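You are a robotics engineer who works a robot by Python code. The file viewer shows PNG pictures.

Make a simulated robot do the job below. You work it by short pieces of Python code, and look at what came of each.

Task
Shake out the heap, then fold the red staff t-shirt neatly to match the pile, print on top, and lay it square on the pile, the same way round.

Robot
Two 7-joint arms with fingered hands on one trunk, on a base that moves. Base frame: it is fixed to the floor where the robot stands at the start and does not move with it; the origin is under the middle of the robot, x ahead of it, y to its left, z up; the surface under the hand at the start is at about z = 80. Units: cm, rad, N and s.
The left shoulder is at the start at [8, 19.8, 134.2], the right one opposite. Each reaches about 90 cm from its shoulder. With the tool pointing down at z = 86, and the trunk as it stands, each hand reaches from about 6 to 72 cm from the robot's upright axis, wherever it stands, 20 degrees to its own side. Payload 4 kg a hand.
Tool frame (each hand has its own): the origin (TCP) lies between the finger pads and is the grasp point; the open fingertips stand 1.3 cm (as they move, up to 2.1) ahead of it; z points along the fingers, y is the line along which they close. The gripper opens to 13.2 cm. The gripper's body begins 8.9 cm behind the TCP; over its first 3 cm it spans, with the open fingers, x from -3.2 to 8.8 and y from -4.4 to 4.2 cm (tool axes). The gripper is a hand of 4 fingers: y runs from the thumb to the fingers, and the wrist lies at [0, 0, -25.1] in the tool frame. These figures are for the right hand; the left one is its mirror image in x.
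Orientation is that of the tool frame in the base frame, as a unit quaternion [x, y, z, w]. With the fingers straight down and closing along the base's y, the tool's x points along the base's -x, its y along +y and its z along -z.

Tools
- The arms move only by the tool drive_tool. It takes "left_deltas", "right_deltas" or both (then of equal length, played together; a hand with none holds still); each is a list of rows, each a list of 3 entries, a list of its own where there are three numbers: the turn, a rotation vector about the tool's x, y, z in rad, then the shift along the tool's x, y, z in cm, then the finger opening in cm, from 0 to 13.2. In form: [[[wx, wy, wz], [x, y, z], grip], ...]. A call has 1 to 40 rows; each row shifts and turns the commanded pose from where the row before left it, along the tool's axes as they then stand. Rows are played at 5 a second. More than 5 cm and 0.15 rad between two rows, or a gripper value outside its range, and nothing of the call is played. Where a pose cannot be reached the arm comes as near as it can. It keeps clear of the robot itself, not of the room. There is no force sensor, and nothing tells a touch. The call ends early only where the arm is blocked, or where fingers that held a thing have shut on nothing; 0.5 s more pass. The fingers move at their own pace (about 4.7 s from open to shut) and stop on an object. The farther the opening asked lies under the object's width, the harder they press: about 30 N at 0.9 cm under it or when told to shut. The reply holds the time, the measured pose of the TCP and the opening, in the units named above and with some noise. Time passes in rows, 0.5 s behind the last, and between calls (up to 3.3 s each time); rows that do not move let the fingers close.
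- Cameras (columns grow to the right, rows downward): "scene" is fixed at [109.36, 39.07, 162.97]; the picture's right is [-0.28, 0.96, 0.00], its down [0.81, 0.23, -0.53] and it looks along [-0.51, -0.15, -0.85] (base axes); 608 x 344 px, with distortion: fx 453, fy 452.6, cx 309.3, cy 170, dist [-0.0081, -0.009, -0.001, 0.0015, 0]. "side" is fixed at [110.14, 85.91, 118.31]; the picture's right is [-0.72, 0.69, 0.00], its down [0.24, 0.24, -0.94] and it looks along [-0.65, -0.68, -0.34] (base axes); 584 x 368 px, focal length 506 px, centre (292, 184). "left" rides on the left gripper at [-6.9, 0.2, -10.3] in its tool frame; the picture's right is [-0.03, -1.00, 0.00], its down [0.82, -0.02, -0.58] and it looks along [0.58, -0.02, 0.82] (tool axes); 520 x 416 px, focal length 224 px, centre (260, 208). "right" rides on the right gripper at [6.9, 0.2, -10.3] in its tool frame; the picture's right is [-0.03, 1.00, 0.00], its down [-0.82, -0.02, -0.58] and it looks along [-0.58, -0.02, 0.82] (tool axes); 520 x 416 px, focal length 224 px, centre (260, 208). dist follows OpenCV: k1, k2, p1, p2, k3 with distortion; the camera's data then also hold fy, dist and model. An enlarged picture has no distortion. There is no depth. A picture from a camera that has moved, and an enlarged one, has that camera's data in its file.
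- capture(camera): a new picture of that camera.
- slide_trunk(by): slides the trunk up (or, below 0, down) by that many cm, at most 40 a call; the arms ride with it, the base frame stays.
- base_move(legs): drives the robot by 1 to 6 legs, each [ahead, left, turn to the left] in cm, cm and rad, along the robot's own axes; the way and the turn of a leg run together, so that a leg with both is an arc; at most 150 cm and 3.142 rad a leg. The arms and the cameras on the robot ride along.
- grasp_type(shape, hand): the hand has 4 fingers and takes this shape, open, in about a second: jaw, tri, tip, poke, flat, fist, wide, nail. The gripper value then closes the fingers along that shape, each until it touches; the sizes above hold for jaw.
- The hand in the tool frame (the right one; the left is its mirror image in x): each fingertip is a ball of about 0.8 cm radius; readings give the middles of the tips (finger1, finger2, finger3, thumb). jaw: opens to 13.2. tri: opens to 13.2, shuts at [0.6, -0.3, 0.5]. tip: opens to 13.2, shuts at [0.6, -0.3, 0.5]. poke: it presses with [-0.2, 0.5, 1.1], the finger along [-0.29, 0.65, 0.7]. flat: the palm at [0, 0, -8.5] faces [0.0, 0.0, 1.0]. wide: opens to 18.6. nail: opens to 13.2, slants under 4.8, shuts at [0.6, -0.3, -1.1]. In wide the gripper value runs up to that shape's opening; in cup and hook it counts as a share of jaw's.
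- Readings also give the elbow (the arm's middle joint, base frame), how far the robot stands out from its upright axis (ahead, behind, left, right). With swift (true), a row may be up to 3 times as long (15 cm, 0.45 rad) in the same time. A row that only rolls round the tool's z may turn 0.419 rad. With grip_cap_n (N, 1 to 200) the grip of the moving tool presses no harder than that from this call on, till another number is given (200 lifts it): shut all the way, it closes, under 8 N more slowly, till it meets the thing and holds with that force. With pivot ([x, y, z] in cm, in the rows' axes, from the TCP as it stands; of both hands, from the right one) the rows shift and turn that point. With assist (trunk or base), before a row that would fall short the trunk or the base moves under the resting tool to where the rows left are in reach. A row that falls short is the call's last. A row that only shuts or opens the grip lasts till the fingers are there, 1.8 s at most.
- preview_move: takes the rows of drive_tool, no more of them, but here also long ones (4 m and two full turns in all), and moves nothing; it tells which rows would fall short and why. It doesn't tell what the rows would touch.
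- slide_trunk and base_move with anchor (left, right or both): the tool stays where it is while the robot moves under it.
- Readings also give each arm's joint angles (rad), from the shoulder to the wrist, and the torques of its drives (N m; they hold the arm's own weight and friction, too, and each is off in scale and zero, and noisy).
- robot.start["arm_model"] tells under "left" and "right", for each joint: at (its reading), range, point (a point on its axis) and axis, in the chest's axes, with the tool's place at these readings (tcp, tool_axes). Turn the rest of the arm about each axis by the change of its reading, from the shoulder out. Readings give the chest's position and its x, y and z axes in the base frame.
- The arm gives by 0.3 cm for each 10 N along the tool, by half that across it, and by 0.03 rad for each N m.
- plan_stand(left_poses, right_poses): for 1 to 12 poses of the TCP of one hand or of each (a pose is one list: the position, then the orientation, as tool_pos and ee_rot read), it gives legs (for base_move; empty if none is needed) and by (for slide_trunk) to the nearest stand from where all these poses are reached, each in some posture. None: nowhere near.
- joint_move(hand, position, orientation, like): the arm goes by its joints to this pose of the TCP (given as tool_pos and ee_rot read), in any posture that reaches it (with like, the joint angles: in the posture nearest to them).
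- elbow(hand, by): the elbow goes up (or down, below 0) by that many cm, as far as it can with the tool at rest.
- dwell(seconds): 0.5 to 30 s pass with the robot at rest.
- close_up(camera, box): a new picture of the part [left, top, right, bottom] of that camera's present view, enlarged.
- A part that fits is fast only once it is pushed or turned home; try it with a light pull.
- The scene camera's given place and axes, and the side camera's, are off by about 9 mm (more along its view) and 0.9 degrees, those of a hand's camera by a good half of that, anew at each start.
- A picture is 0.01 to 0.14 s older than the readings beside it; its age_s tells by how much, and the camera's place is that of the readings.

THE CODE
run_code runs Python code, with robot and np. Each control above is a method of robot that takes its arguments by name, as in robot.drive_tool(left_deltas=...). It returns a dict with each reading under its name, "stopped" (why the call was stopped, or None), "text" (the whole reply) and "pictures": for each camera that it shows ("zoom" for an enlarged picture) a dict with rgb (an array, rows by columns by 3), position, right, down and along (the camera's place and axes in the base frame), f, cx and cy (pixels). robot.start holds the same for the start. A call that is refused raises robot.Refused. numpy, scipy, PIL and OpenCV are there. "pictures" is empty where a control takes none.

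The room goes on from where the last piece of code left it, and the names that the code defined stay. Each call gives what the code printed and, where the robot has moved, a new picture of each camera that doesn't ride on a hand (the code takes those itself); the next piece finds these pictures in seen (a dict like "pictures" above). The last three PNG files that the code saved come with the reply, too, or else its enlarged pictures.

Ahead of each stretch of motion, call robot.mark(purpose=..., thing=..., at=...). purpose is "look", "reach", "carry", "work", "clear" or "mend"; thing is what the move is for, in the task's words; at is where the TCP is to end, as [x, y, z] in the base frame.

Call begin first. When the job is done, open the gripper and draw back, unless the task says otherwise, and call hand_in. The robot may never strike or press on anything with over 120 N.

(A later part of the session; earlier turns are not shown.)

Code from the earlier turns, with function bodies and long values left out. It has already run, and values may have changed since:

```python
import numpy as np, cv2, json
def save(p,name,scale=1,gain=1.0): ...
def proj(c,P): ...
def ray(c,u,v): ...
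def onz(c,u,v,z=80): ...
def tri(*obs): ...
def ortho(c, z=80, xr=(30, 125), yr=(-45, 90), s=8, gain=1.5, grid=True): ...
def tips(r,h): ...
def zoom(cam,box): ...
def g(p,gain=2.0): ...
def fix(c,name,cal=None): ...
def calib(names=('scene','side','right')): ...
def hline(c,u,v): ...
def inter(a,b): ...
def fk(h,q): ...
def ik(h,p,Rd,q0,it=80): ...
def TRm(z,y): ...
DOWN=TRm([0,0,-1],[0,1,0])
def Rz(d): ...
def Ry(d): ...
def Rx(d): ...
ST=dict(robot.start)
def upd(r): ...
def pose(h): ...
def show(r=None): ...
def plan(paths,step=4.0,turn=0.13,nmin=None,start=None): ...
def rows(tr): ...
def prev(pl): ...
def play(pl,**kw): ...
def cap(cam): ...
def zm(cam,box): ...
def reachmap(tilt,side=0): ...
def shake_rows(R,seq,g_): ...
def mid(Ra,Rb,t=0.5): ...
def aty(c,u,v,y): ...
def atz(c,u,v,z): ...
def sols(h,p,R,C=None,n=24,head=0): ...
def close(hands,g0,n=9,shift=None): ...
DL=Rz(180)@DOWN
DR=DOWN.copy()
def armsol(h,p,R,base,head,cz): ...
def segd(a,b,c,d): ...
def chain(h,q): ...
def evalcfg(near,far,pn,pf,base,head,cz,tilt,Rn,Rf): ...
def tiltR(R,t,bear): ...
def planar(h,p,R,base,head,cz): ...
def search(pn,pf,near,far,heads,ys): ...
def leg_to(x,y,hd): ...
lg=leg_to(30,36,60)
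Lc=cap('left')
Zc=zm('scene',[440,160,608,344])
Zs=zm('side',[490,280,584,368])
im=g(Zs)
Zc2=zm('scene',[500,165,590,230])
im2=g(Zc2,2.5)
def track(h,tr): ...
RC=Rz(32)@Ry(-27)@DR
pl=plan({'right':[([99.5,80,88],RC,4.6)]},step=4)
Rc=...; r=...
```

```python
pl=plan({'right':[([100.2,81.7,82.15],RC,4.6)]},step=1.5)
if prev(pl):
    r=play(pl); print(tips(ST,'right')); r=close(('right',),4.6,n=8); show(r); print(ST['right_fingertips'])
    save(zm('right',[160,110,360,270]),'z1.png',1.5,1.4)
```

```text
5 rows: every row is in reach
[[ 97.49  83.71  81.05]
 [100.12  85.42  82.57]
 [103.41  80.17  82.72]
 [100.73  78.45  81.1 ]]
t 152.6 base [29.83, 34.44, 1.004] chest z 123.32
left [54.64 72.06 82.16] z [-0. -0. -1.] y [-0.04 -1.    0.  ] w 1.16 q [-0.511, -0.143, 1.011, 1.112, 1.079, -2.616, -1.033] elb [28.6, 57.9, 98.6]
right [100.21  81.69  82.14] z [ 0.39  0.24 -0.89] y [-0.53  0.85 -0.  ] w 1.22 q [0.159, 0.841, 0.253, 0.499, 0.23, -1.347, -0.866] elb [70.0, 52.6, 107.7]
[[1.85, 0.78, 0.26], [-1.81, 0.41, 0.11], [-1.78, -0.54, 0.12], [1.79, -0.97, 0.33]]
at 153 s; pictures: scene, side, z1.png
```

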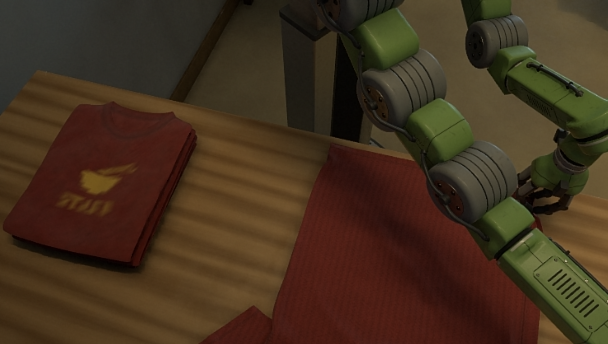

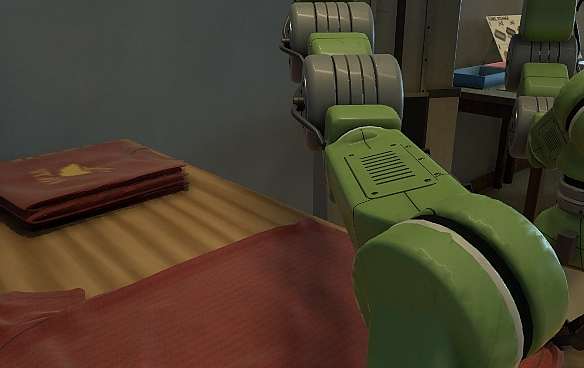

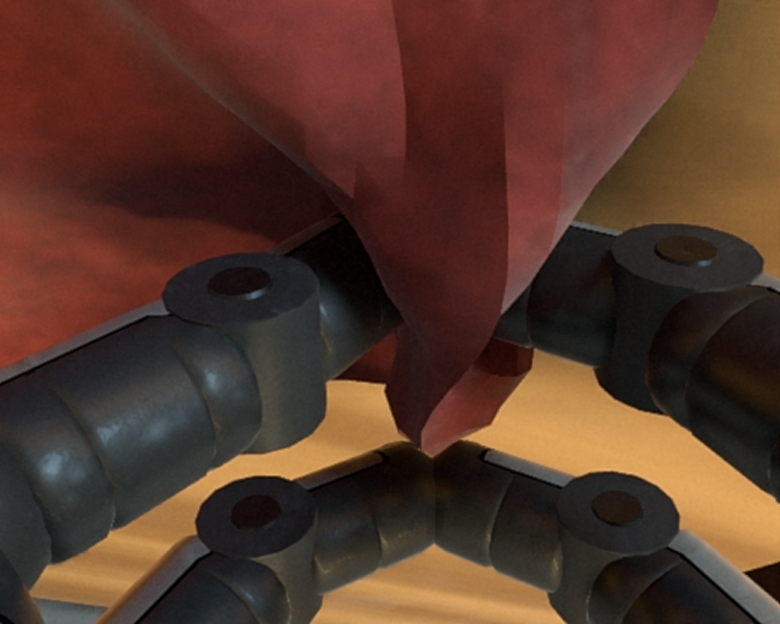

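```python
def tcp_for(pinch,R,h='right'):   # TCP that puts the camera-side finger pair at 'pinch'
    return np.array(pinch,float)-R@np.array([1.8 if h=='right' else -1.8,0,0.3])
pL,RLc=pose('left'); pR,RRc=pose('right')
wl=[];wr=[]
for s in (0.2,0.35,0.5,0.65,0.8,1.0):
    c,sn=np.cos(np.pi*s),np.sin(np.pi*s)
    yl=64+(8.1 if c>0 else 10.6)*c
    wl.append(([54.6-1.6*min(1,2*s),yl,82.2+6.0*sn+0.5*s],DL,0))
    R=Rz(32-55*s)@Ry(-(27-12*s))@DR
    wr.append((tcp_for([99.2+0.6*s,64+(17 if c>0 else 16)*c,81.2+12*sn+1.2*s],R),R,0))
pl=plan({'left':wl,'right':wr},step=2.4,turn=0.1)
ok=prev(pl)
for h in pl: print(track(h,pl[h])[::3])
```

```text
20 rows: every row is in reach
[[-0.51 -0.13  1.    1.11  1.08 -2.61 -1.04  0.  ]
 [-0.52 -0.22  1.19  1.05  1.17 -2.73 -0.89  0.02]
 [-0.57 -0.33  1.36  1.01  1.23 -2.79 -0.78  0.02]
 [-0.64 -0.43  1.47  1.01  1.25 -2.81 -0.69  0.02]
 [-0.74 -0.51  1.52  1.04  1.23 -2.79 -0.61  0.03]
 [-0.85 -0.56  1.5   1.08  1.19 -2.74 -0.54  0.03]
 [-0.93 -0.55  1.4   1.15  1.12 -2.66 -0.53  0.02]]
[[ 0.16  0.87  0.23  0.48  0.22 -1.33 -0.87  0.02]
 [ 0.17  0.79  0.44  0.53  0.3  -1.63 -0.64  0.  ]
 [ 0.22  0.64  0.66  0.61  0.41 -1.9  -0.47  0.  ]
 [ 0.3   0.48  0.86  0.69  0.51 -2.09 -0.34  0.  ]
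 [ 0.39  0.32  1.    0.75  0.58 -2.22 -0.24  0.  ]
 [ 0.49  0.18  1.07  0.81  0.62 -2.26 -0.18  0.  ]
 [ 0.57  0.11  1.04  0.84  0.58 -2.19 -0.13  0.04]]
at 153 s; pictures: scene, side
```

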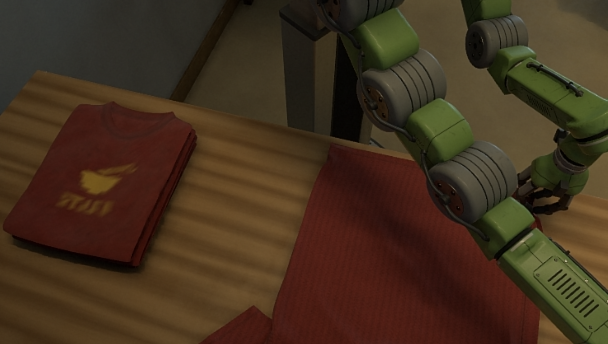

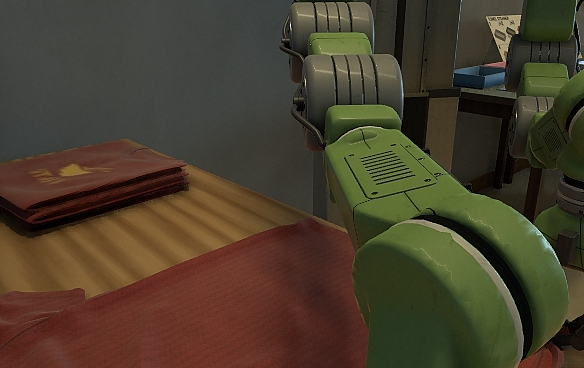

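```python
robot.mark(purpose='work',thing="fold the t-shirt's left side in",at=np.round(wr[-1][0],1).tolist())
r=play(pl); show(r)
Sc=cap('scene'); Lc=cap('left'); Rc=cap('right')
save(np.hstack([Rc['rgb'],Lc['rgb']]),'z1.png',1.5,1.3)
save(ortho(Sc,z=80.5,xr=(40,110),yr=(-10,100),s=10),'o.png')
save(ortho(Rc,z=80.8,xr=(85,120),yr=(30,75),s=20,gain=1.2),'o2.png')
```

```text
t 157.7 base [29.83, 34.44, 1.004] chest z 123.61
left [52.98 53.46 82.67] z [-0. -0. -1.] y [ 0. -1.  0.] w 1.16 q [-0.963, -0.571, 1.384, 1.115, 0.983, -2.499, -0.632] elb [23.0, 52.0, 100.6]
right [101.43  47.29  83.01] z [ 0.24 -0.1  -0.97] y [ 0.38  0.92 -0.  ] w 1.22 q [0.604, 0.155, 0.81, 0.955, 0.559, -2.152, -0.072] elb [67.8, 38.0, 100.4]
at 158 s; pictures: scene, side, z1.png, o.png, o2.png
```

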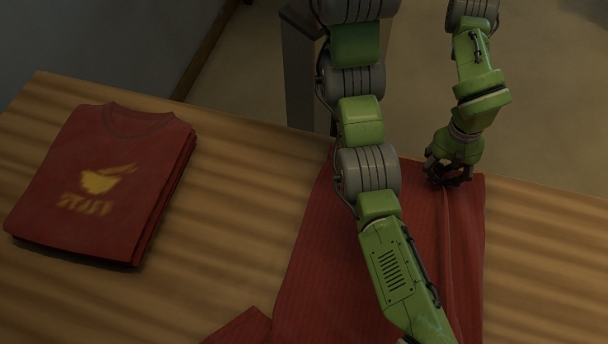

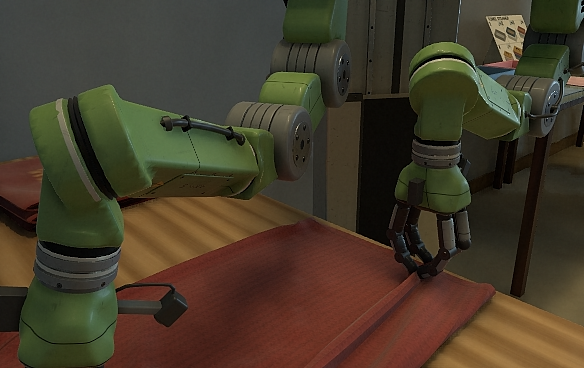

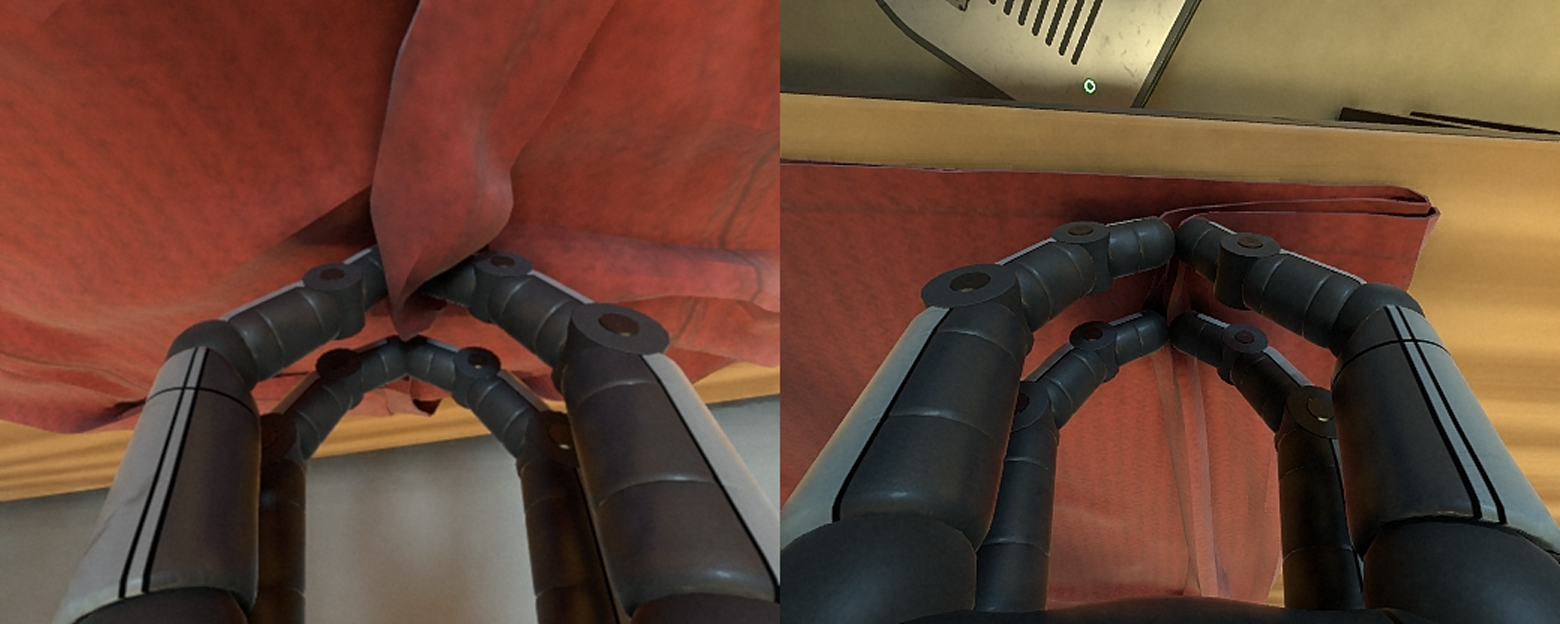

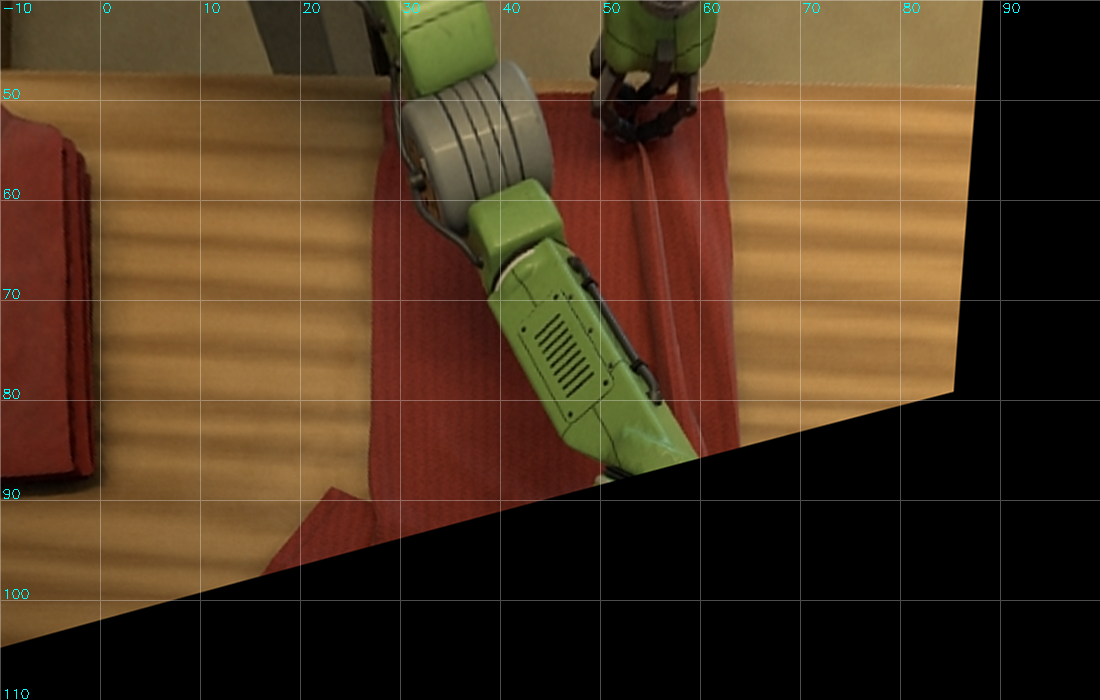

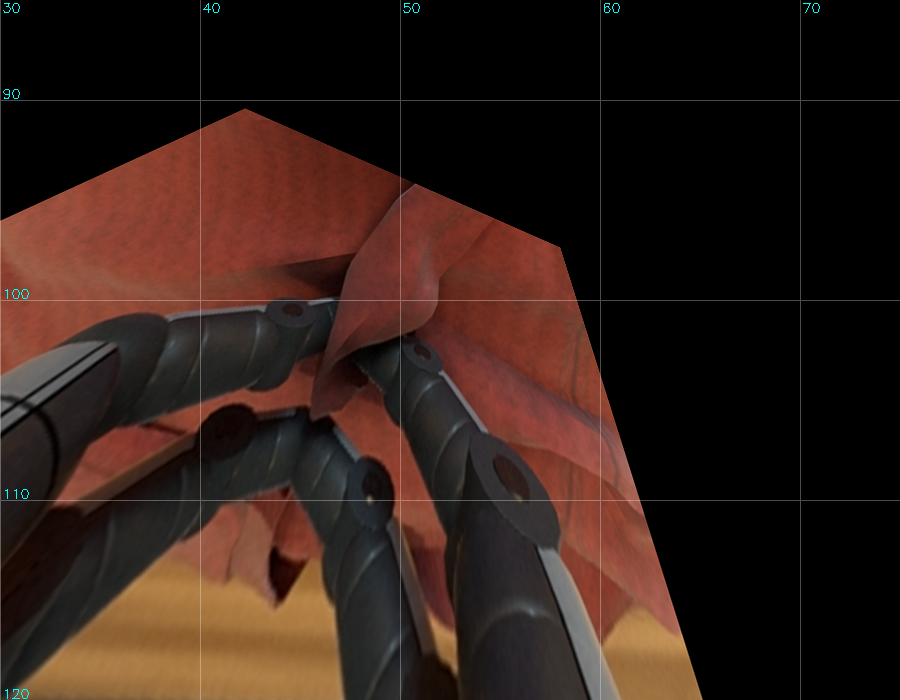

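```python
pL,RLc=pose('left'); pR,RRc=pose('right')
pl=plan({'left':[([53,56.6,82.6],DL,0)],'right':[(pR+[0,-0.3,-0.3],RRc,0)]},step=1.0)
r=play(pl)
robot.mark(purpose='clear',thing="t-shirt's left side",at=[98,44,101])
RV=Ry(-12)@DR
pl=plan({'left':[([53,56.4,82.7],DL,2.2),([53.2,55,83.2],DL,3.5),([54,55,86],DL,4.5),([55,56,87],DL,4.5)],
         'right':[(pR+[0,-0.6,-0.2],RRc,2.4),(pR+[0.4,-2,0.6],RRc,4),(pR+[0,-2.5,6],RRc,4.5),([100,46,101],RV,5)]},step=[1,1,2.5,4],nmin=[5,3,1,1])
if prev(pl):
    r=play(pl); show(r)
Sc=cap('scene'); Lc=cap('left'); Rc=cap('right')
save(Rc,'r.png',2,1.2)
save(ortho(Sc,z=80.5,xr=(40,110),yr=(-10,100),s=10),'o.png')
save(ortho(Rc,z=80.8,xr=(85,125),yr=(10,80),s=16,gain=1.2),'o2.png')
```

```text
14 rows: every row is in reach
t 162.3 base [29.83, 34.44, 1.004] chest z 123.6
left [55.01 56.02 86.98] z [ 0.  0. -1.] y [ 0. -1.  0.] w 4.35 q [-0.897, -0.497, 1.524, 0.96, 1.075, -2.616, -0.604] elb [25.5, 52.7, 103.2]
right [100.07  45.99 101.08] z [ 0.21 -0.   -0.98] y [0.01 1.   0.  ] w 4.93 q [0.674, 0.185, 1.351, 0.689, 1.103, -2.735, -0.091] elb [69.7, 37.3, 110.1]
at 162 s; pictures: scene, side, r.png, o.png, o2.png
```

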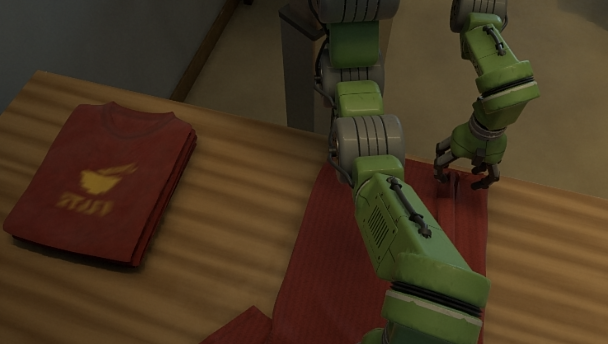

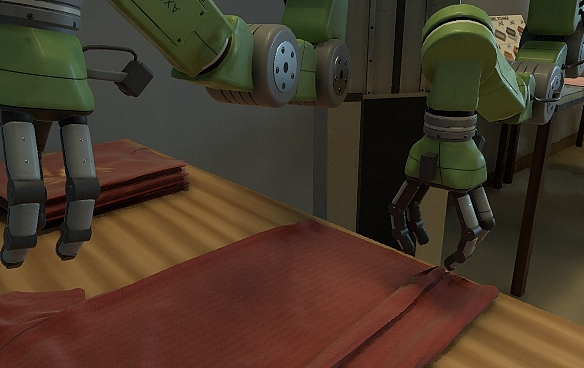

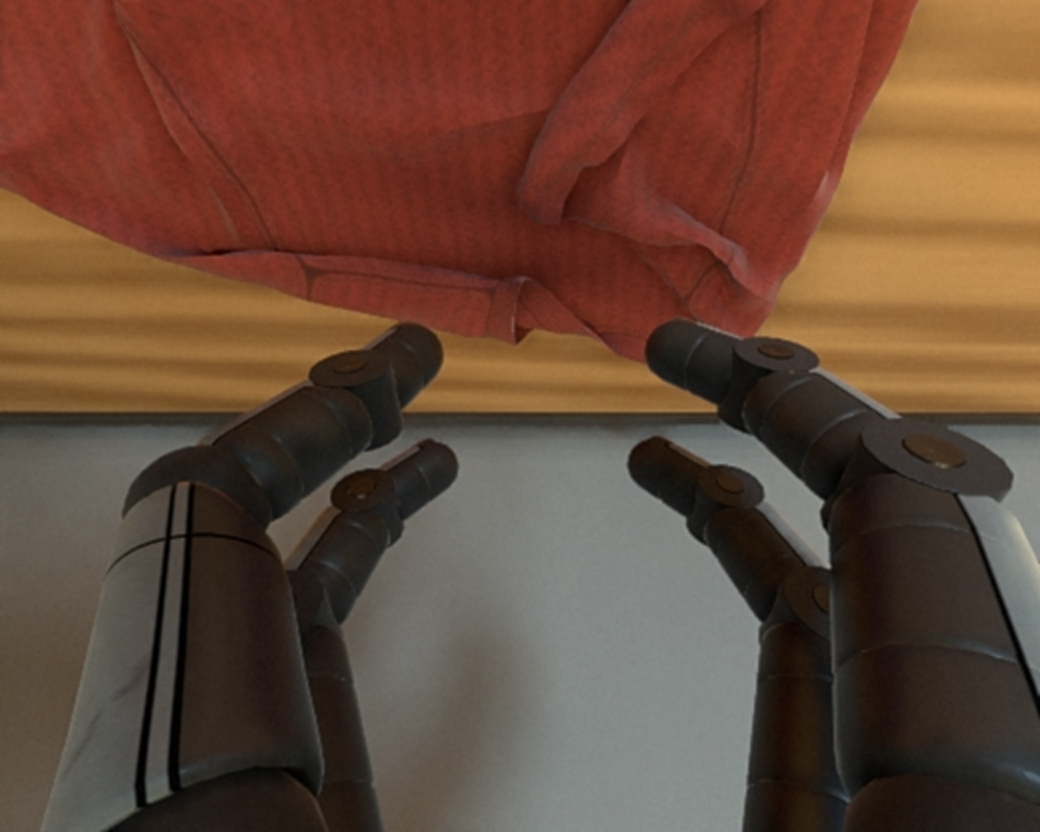

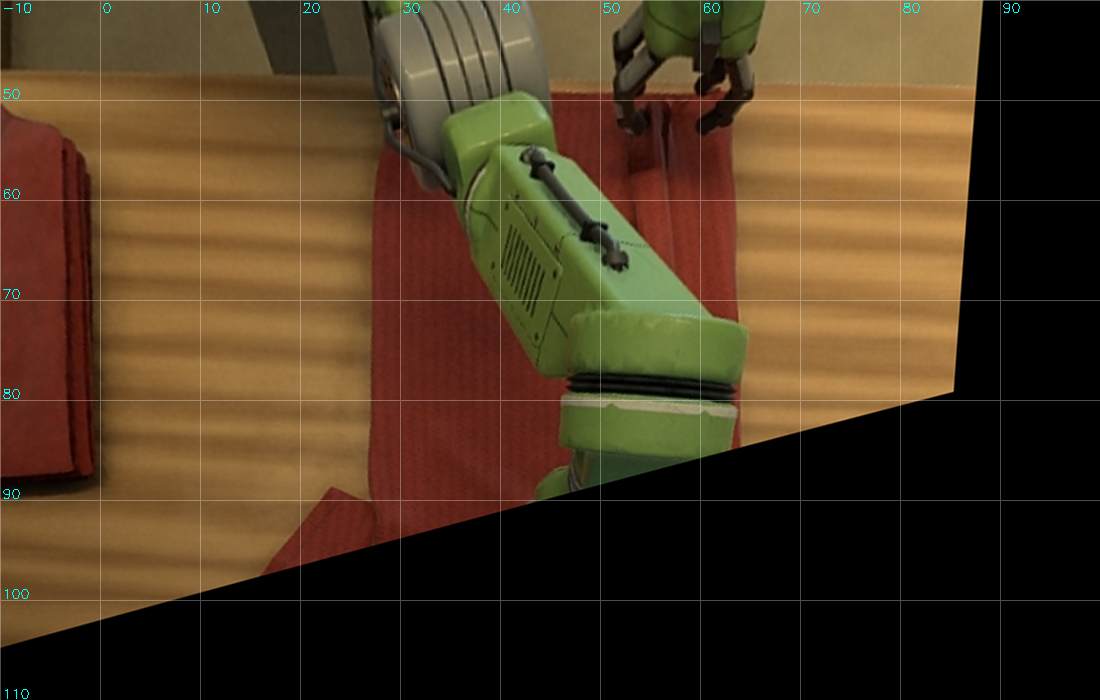

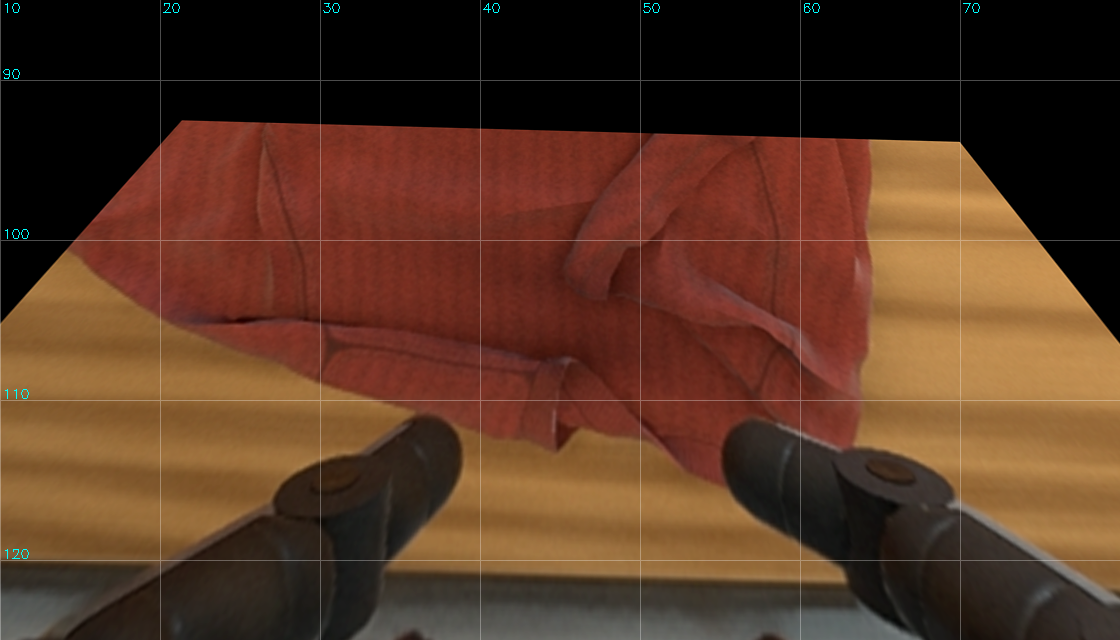

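```python
RB=Rz(-102)@DOWN
robot.mark(purpose='reach',thing="turned-over edge of the t-shirt's right shoulder",at=[107,42,82.2])
pl=plan({'right':[([106.5,42,87],RB,3.4)]},step=3.5,turn=0.14)
if prev(pl):
    r=play(pl); show(r)
    Rc2=cap('right'); save(Rc2,'r.png',2,1.2)
    save(ortho(Rc2,z=81.3,xr=(95,122),yr=(22,52),s=28,gain=1.2),'o2.png')
```

```text
13 rows: every row is in reach
t 165.4 base [29.83, 34.44, 1.004] chest z 123.24
left [55.03 55.98 86.99] z [ 0.  0. -1.] y [ 0. -1. -0.] w 4.35 q [-0.899, -0.501, 1.531, 0.963, 1.091, -2.634, -0.588] elb [25.5, 52.7, 103.0]
right [106.53  41.96  86.97] z [-0. -0. -1.] y [ 0.98 -0.21 -0.  ] w 3.3 q [0.808, 0.559, 0.92, 0.25, 0.745, -2.149, 1.154] elb [76.2, 35.9, 111.1]
at 165 s; pictures: scene, side, r.png, o2.png
```

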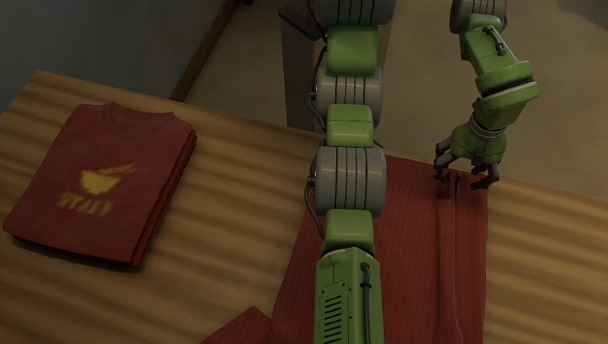

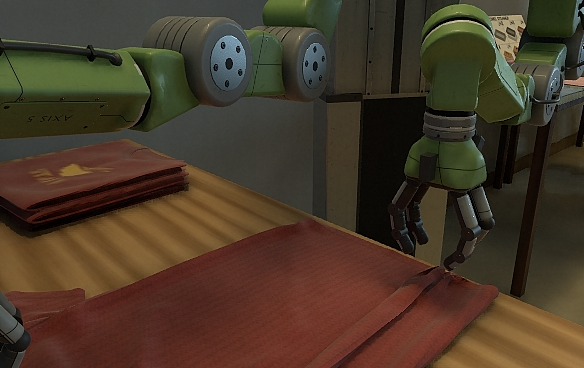

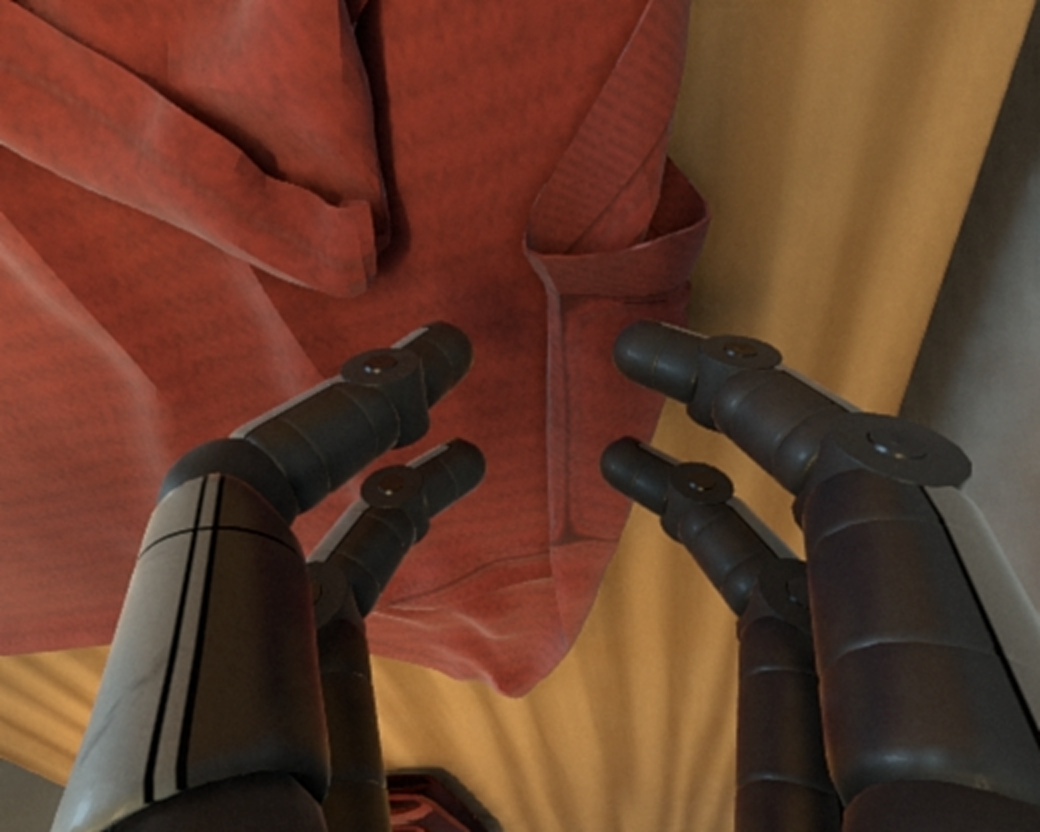

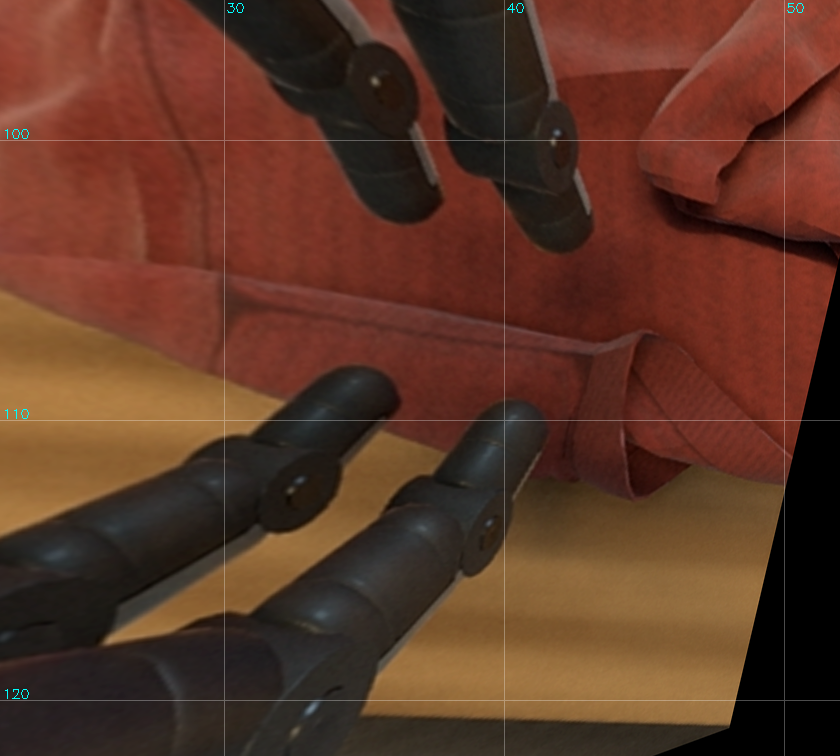

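```python
pl=plan({'right':[([107.5,41.3,82.0],RB,3.3)]},step=1.5)
if prev(pl):
    r=play(pl); r=close(('right',),3.3,n=7); print(ST['right_fingertips'],ST['right_width'])
    a=zm('right',[160,110,360,270])
    robot.mark(purpose='work',thing="turn the t-shirt's right shoulder edge back",at=[116,39.5,82.5])
    pl=plan({'right':[([108.6,41.1,84.3],RB,0),([110.8,40.6,85.2],Ry(-4)@RB,0)]},step=1.2)
    r=play(pl); show(r)
    save(np.hstack([g(a,1.4),g(cap('right'),1.3)]),'z1.png',1.5)
```

```text
4 rows: every row is in reach
[[1.75, 0.68, 0.3], [-1.84, 0.65, 0.3], [-1.84, -0.78, 0.22], [1.9, -0.73, 0.24]] 0.82
t 170.5 base [29.83, 34.44, 1.004] chest z 123.24
left [55.03 55.99 86.97] z [ 0.  0. -1.] y [ 0. -1. -0.] w 4.35 q [-0.897, -0.501, 1.531, 0.963, 1.091, -2.634, -0.588] elb [25.5, 52.7, 103.0]
right [110.82  40.52  85.16] z [ 0.07  0.   -1.  ] y [ 0.97 -0.21  0.07] w 0.82 q [0.843, 0.709, 0.684, 0.278, 0.628, -1.951, 1.014] elb [78.5, 35.3, 111.1]
at 171 s; pictures: scene, side, z1.png
```

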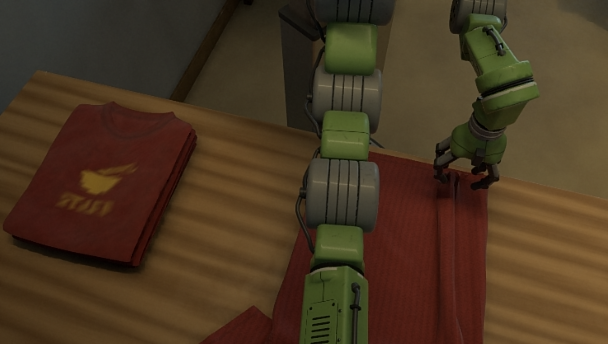

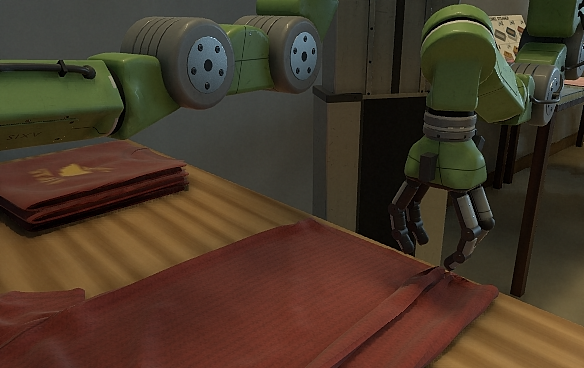

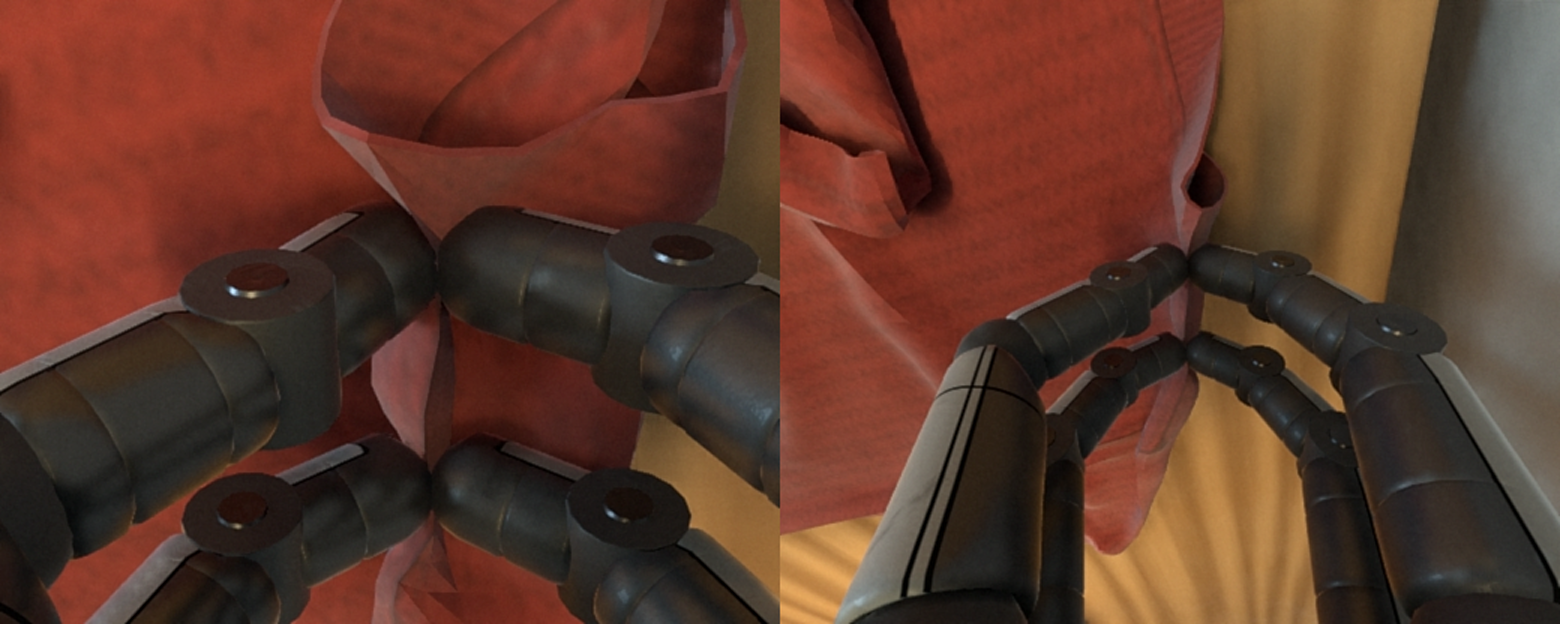

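```python
RB2=Ry(-14)@RB
pl=plan({'right':[([113.8,39.7,84.0],Ry(-11)@RB,0),([115.4,39.2,82.2],RB2,0)]},step=1.2)
if prev(pl):
    r=play(pl)
    robot.mark(purpose='clear',thing="t-shirt's right shoulder",at=[101,36,100])
    RV=Ry(-12)@Rz(-55)@DR
    pl=plan({'right':[([115.8,39.1,82.4],RB2,2.2),([116.3,39,83.2],Ry(-17)@RB,2.8),([114.5,39,88],Ry(-17)@RB,3.5),([101,38,100],RV,4.6)]},step=[1,1,2.5,4],nmin=[5,2,1,1])
    if prev(pl):
        r=play(pl); show(r)
    Rc=cap('right'); save(Rc,'r.png',2,1.2)
    save(ortho(Rc,z=80.6,xr=(80,125),yr=(0,70),s=16,gain=1.2),'o2.png')
```

```text
5 rows: every row is in reach
16 rows: every row is in reach
t 176.2 base [29.83, 34.44, 1.004] chest z 123.24
left [54.96 55.99 86.98] z [ 0.  0. -1.] y [ 0. -1. -0.] w 4.35 q [-0.897, -0.496, 1.529, 0.96, 1.093, -2.635, -0.588] elb [25.6, 52.7, 103.0]
right [100.96  38.01 100.09] z [ 0.21 -0.   -0.98] y [0.8  0.57 0.17] w 4.52 q [0.845, 0.082, 1.522, 0.562, 0.99, -2.559, 0.565] elb [68.6, 33.6, 110.7]
at 176 s; pictures: scene, side, r.png, o2.png
```

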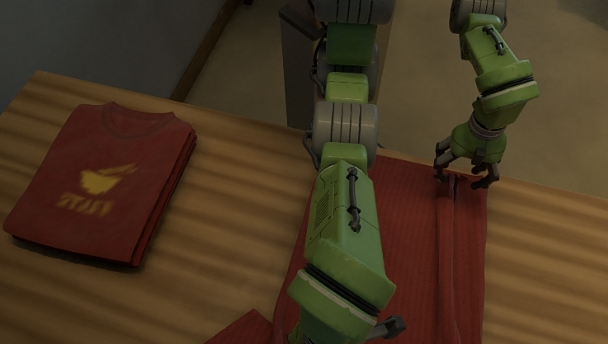

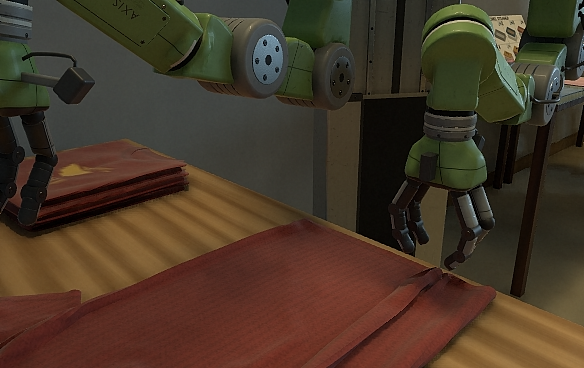

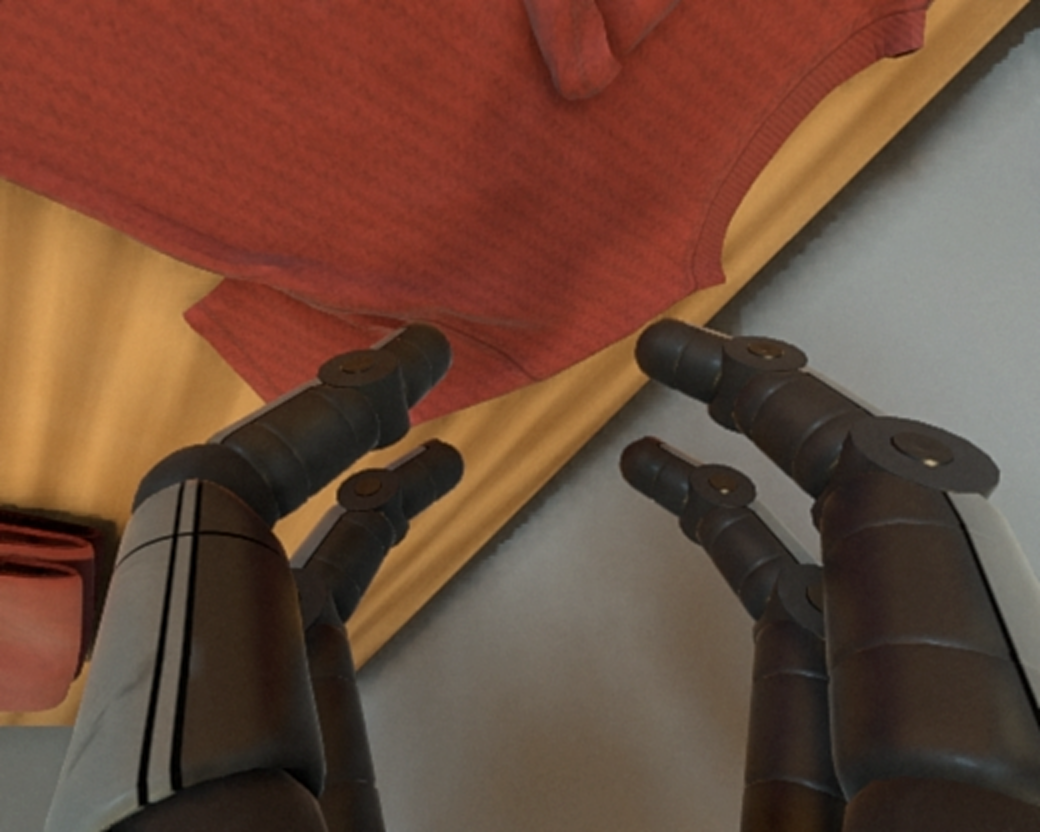

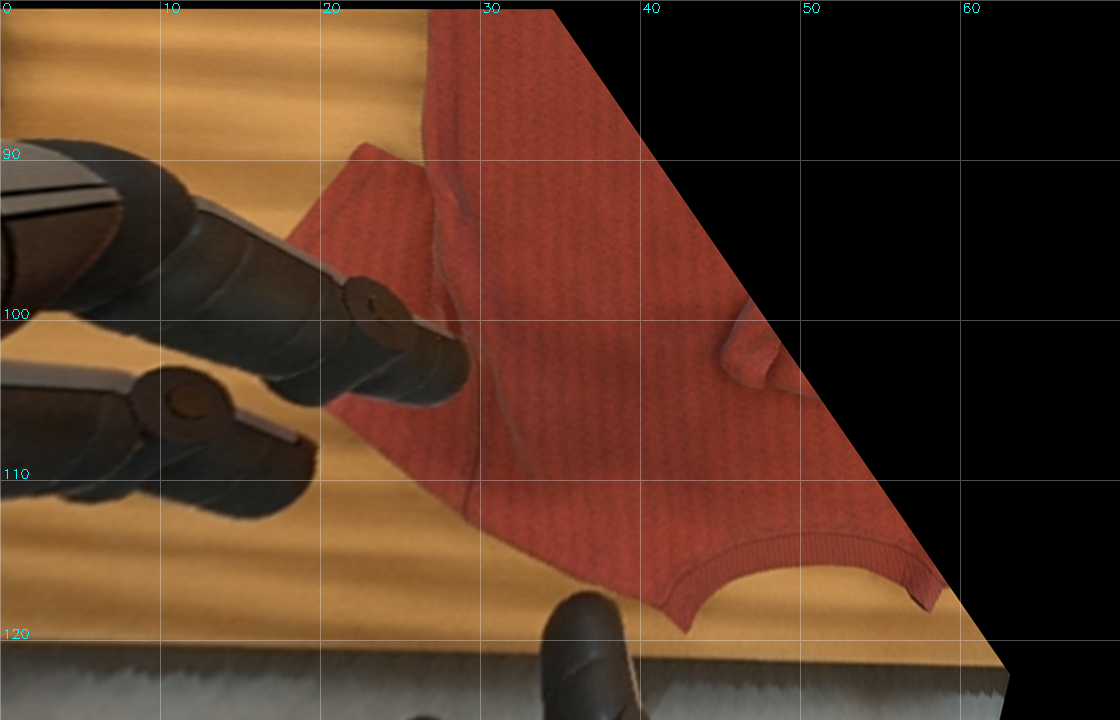

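```python
robot.mark(purpose='reach',thing="t-shirt's right cuff and hem corner",at=[99,18,81.4])
lg=leg_to(29.8,10,np.degrees(ST['robot x, y, heading'][2])); print(lg)
r=upd(robot.base_move(legs=[lg])); show(r)
RC=Rz(-36)@DR
pl=plan({'right':[([98.5,18.5,88],RC,4.6)],'left':[([53.5,30,86],DL,4.4)]},step=3.5,turn=0.12)
if prev(pl):
    r=play(pl); show(r)
Sc=cap('scene'); Lc=cap('left'); Rc=cap('right')
save(np.hstack([Rc['rgb'],Lc['rgb']]),'z1.png',1.5,1.3)
save(np.hstack([ortho(Rc,z=80.4,xr=(85,115),yr=(8,38),s=22,gain=1.2),ortho(Lc,z=80.4,xr=(42,72),yr=(17,47),s=22)]),'o2.png')
save(ortho(Sc,z=80.5,xr=(40,110),yr=(-10,100),s=10),'o.png')
```

```text
[-20.634314120340736, -13.097311967846952, 0.0]
t 178.5 base [29.86, 9.85, 1.008] chest z 123.24
left [54.77 31.38 87.01] z [-0.    0.01 -1.  ] y [ 0.   -1.   -0.01] w 4.35 q [-0.901, -0.496, 1.532, 0.955, 1.091, -2.637, -0.585] elb [25.4, 28.2, 103.0]
right [100.79  13.43 100.01] z [ 0.21 -0.   -0.98] y [0.8  0.57 0.17] w 4.52 q [0.846, 0.086, 1.522, 0.555, 0.995, -2.56, 0.565] elb [68.4, 9.2, 110.7]
4 rows: every row is in reach
t 179.8 base [29.85, 9.85, 1.008] chest z 123.24
left [53.46 30.06 85.98] z [ 0. -0. -1.] y [ 0. -1.  0.] w 4.32 q [-0.932, -0.569, 1.527, 1.021, 1.07, -2.604, -0.579] elb [23.9, 27.8, 102.4]
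right [98.42 18.6  87.97] z [-0. -0. -1.] y [ 0.59  0.81 -0.  ] w 4.52 q [0.754, 0.127, 1.239, 0.538, 0.946, -2.454, 0.26] elb [69.2, 11.1, 106.7]
at 180 s; pictures: scene, side, z1.png, o2.png, o.png
```

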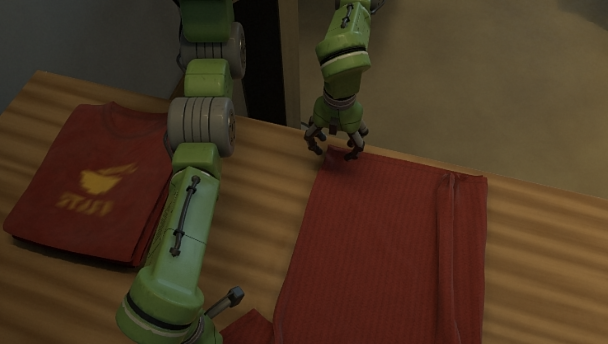

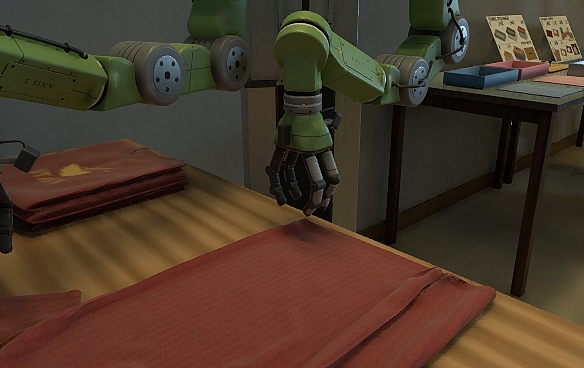

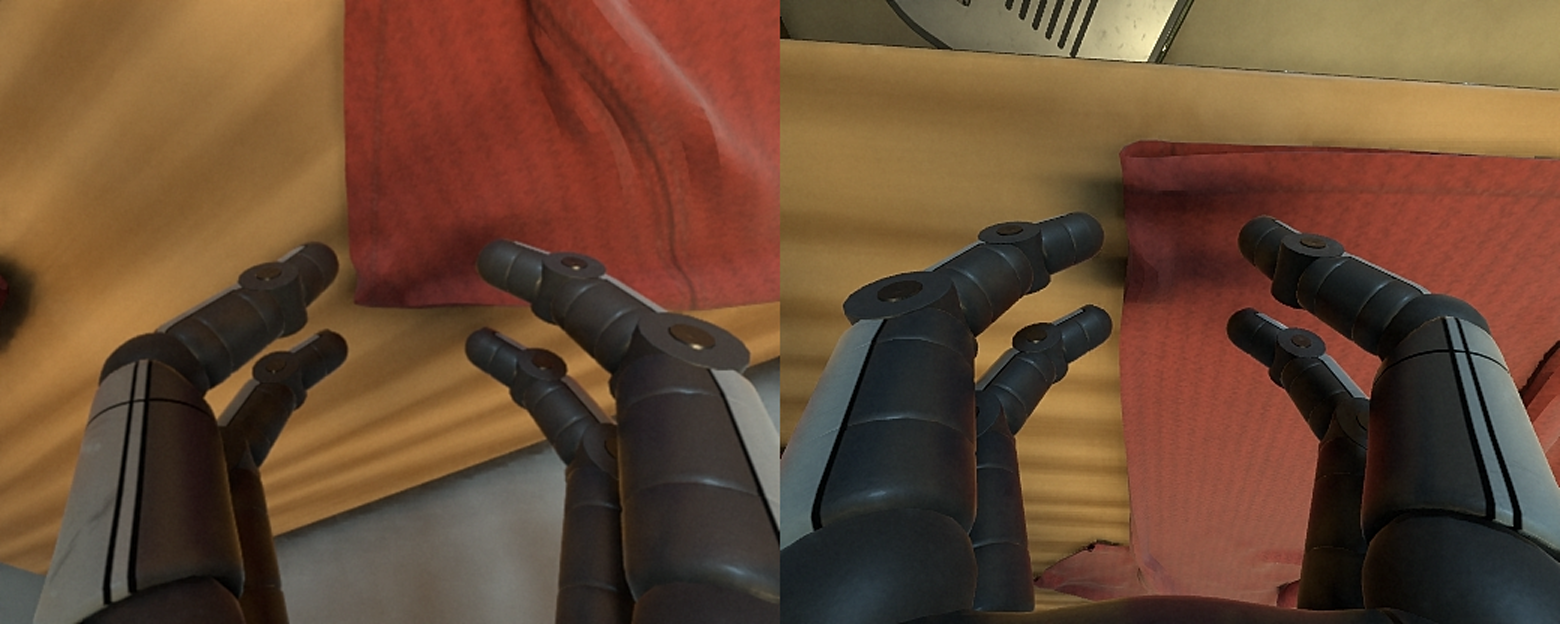

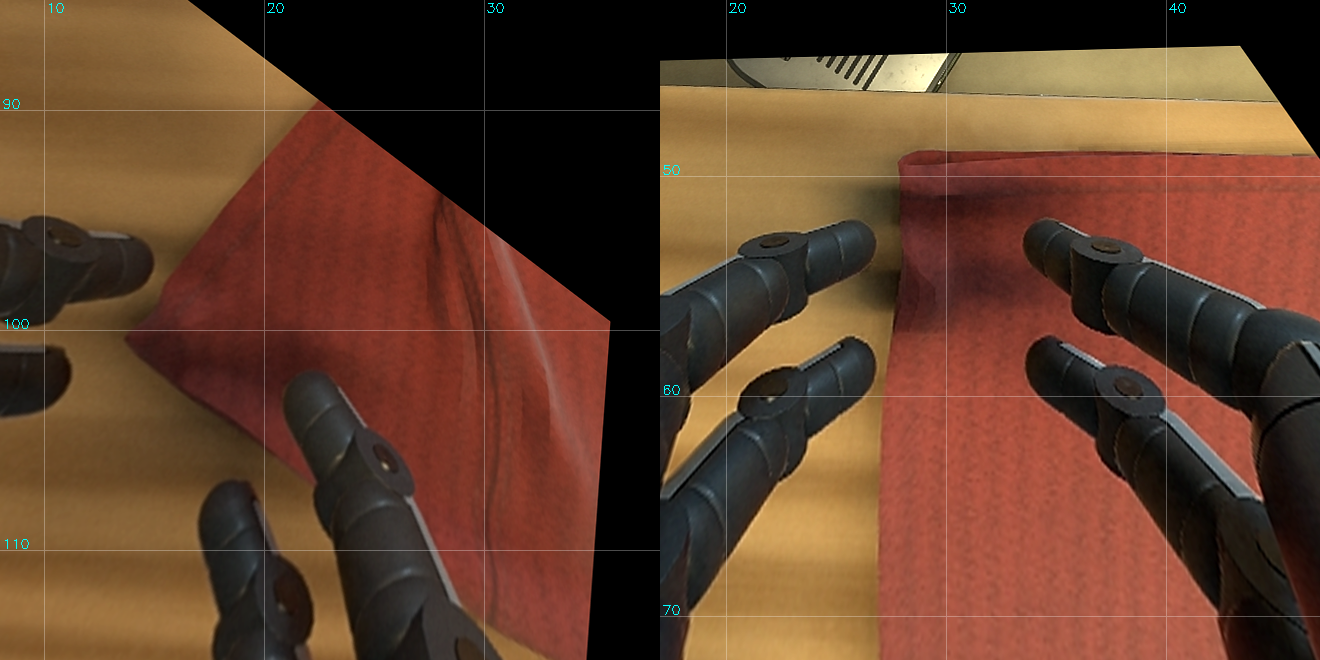

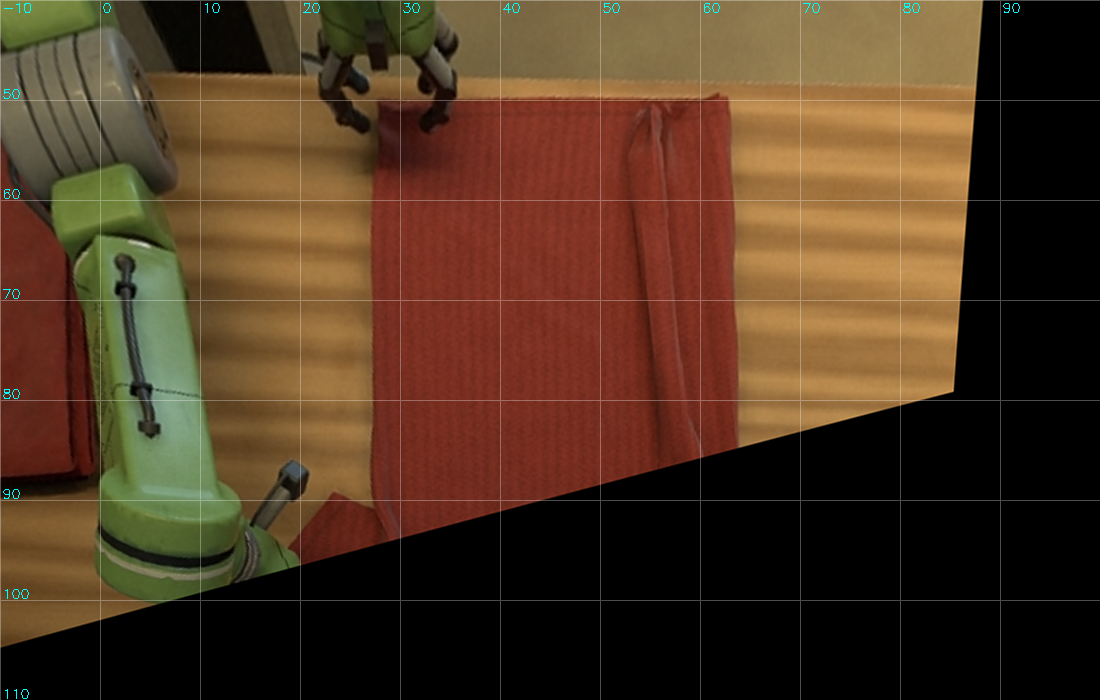

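```python
RC=Rz(-39)@DR
pl=plan({'right':[([98.7,17.6,81.4],RC,4.2)],'left':[([52.4,29.7,81.4],DL,4.0)]},step=1.6)
if prev(pl):
    r=play(pl); r=close(('left','right'),4.2,n=8); show(r)
    for h in('left','right'): print(ST[h+'_fingertips'])
    save(np.hstack([g(zm('right',[160,110,360,270]),1.4),g(zm('left',[160,100,360,260]),1.6)]),'z1.png',1.5)
    pL,RLc=pose('left'); pR,RRc=pose('right')
    wl=[];wr=[]
    for s in (0.2,0.35,0.5,0.65,0.8,1.0):
        c,sn=np.cos(np.pi*s),np.sin(np.pi*s)
        wl.append(([52.4-0.4*s,36.4-(6.7 if c>0 else 5.6)*c,81.4+4.8*sn+1.2*s],DL,0))
        R=Rz(-39+75*s)@Ry(-27*s)@DR
        wr.append(([98.7+0.5*s,37-(19.4 if c>0 else 18)*c,81.4+13.5*sn+2.8*s],R,0))
    pl=plan({'left':wl,'right':wr},step=2.4,turn=0.1)
    ok=prev(pl)
    for h in pl: print(track(h,pl[h])[::4])
```

```text
5 rows: every row is in reach
t 184.8 base [29.85, 9.85, 1.008] chest z 122.86
left [52.39 29.77 81.42] z [-0.  0. -1.] y [ 0. -1. -0.] w 0.99 q [-0.942, -0.585, 1.384, 1.115, 0.958, -2.471, -0.675] elb [22.4, 27.6, 99.7]
right [98.77 17.68 81.47] z [ 0.  0. -1.] y [0.63 0.78 0.  ] w 0.99 q [0.777, 0.106, 1.098, 0.588, 0.806, -2.244, 0.147] elb [68.8, 10.61, 103.5]
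[[-1.79, 0.63, 0.2], [1.76, 0.66, 0.3], [1.81, -0.77, 0.26], [-1.76, -0.88, 0.33]]
[[1.78, 0.84, 0.2], [-1.84, 0.82, 0.22], [-1.78, -0.73, 0.17], [1.82, -0.81, 0.28]]
21 rows: every row is in reach
[[-0.94 -0.58  1.38  1.11  0.96 -2.47 -0.68  0.  ]
 [-0.9  -0.61  1.5   1.07  1.04 -2.57 -0.64  0.01]
 [-0.82 -0.6   1.56  1.04  1.1  -2.64 -0.67  0.01]
 [-0.73 -0.56  1.55  1.01  1.12 -2.67 -0.73  0.01]
 [-0.65 -0.5   1.48  1.02  1.11 -2.65 -0.82  0.01]
 [-0.61 -0.44  1.35  1.07  1.05 -2.58 -0.92  0.01]]
[[ 0.77  0.11  1.09  0.58  0.8  -2.24  0.15  0.  ]
 [ 0.66  0.12  1.26  0.59  0.87 -2.44  0.1   0.04]
 [ 0.5   0.27  1.22  0.57  0.83 -2.46  0.03  0.  ]
 [ 0.34  0.47  1.    0.58  0.7  -2.33 -0.13  0.  ]
 [ 0.22  0.65  0.7   0.6   0.51 -2.04 -0.41  0.  ]
 [ 0.18  0.69  0.46  0.65  0.37 -1.63 -0.81  0.  ]]
at 185 s; pictures: scene, side, z1.png
```

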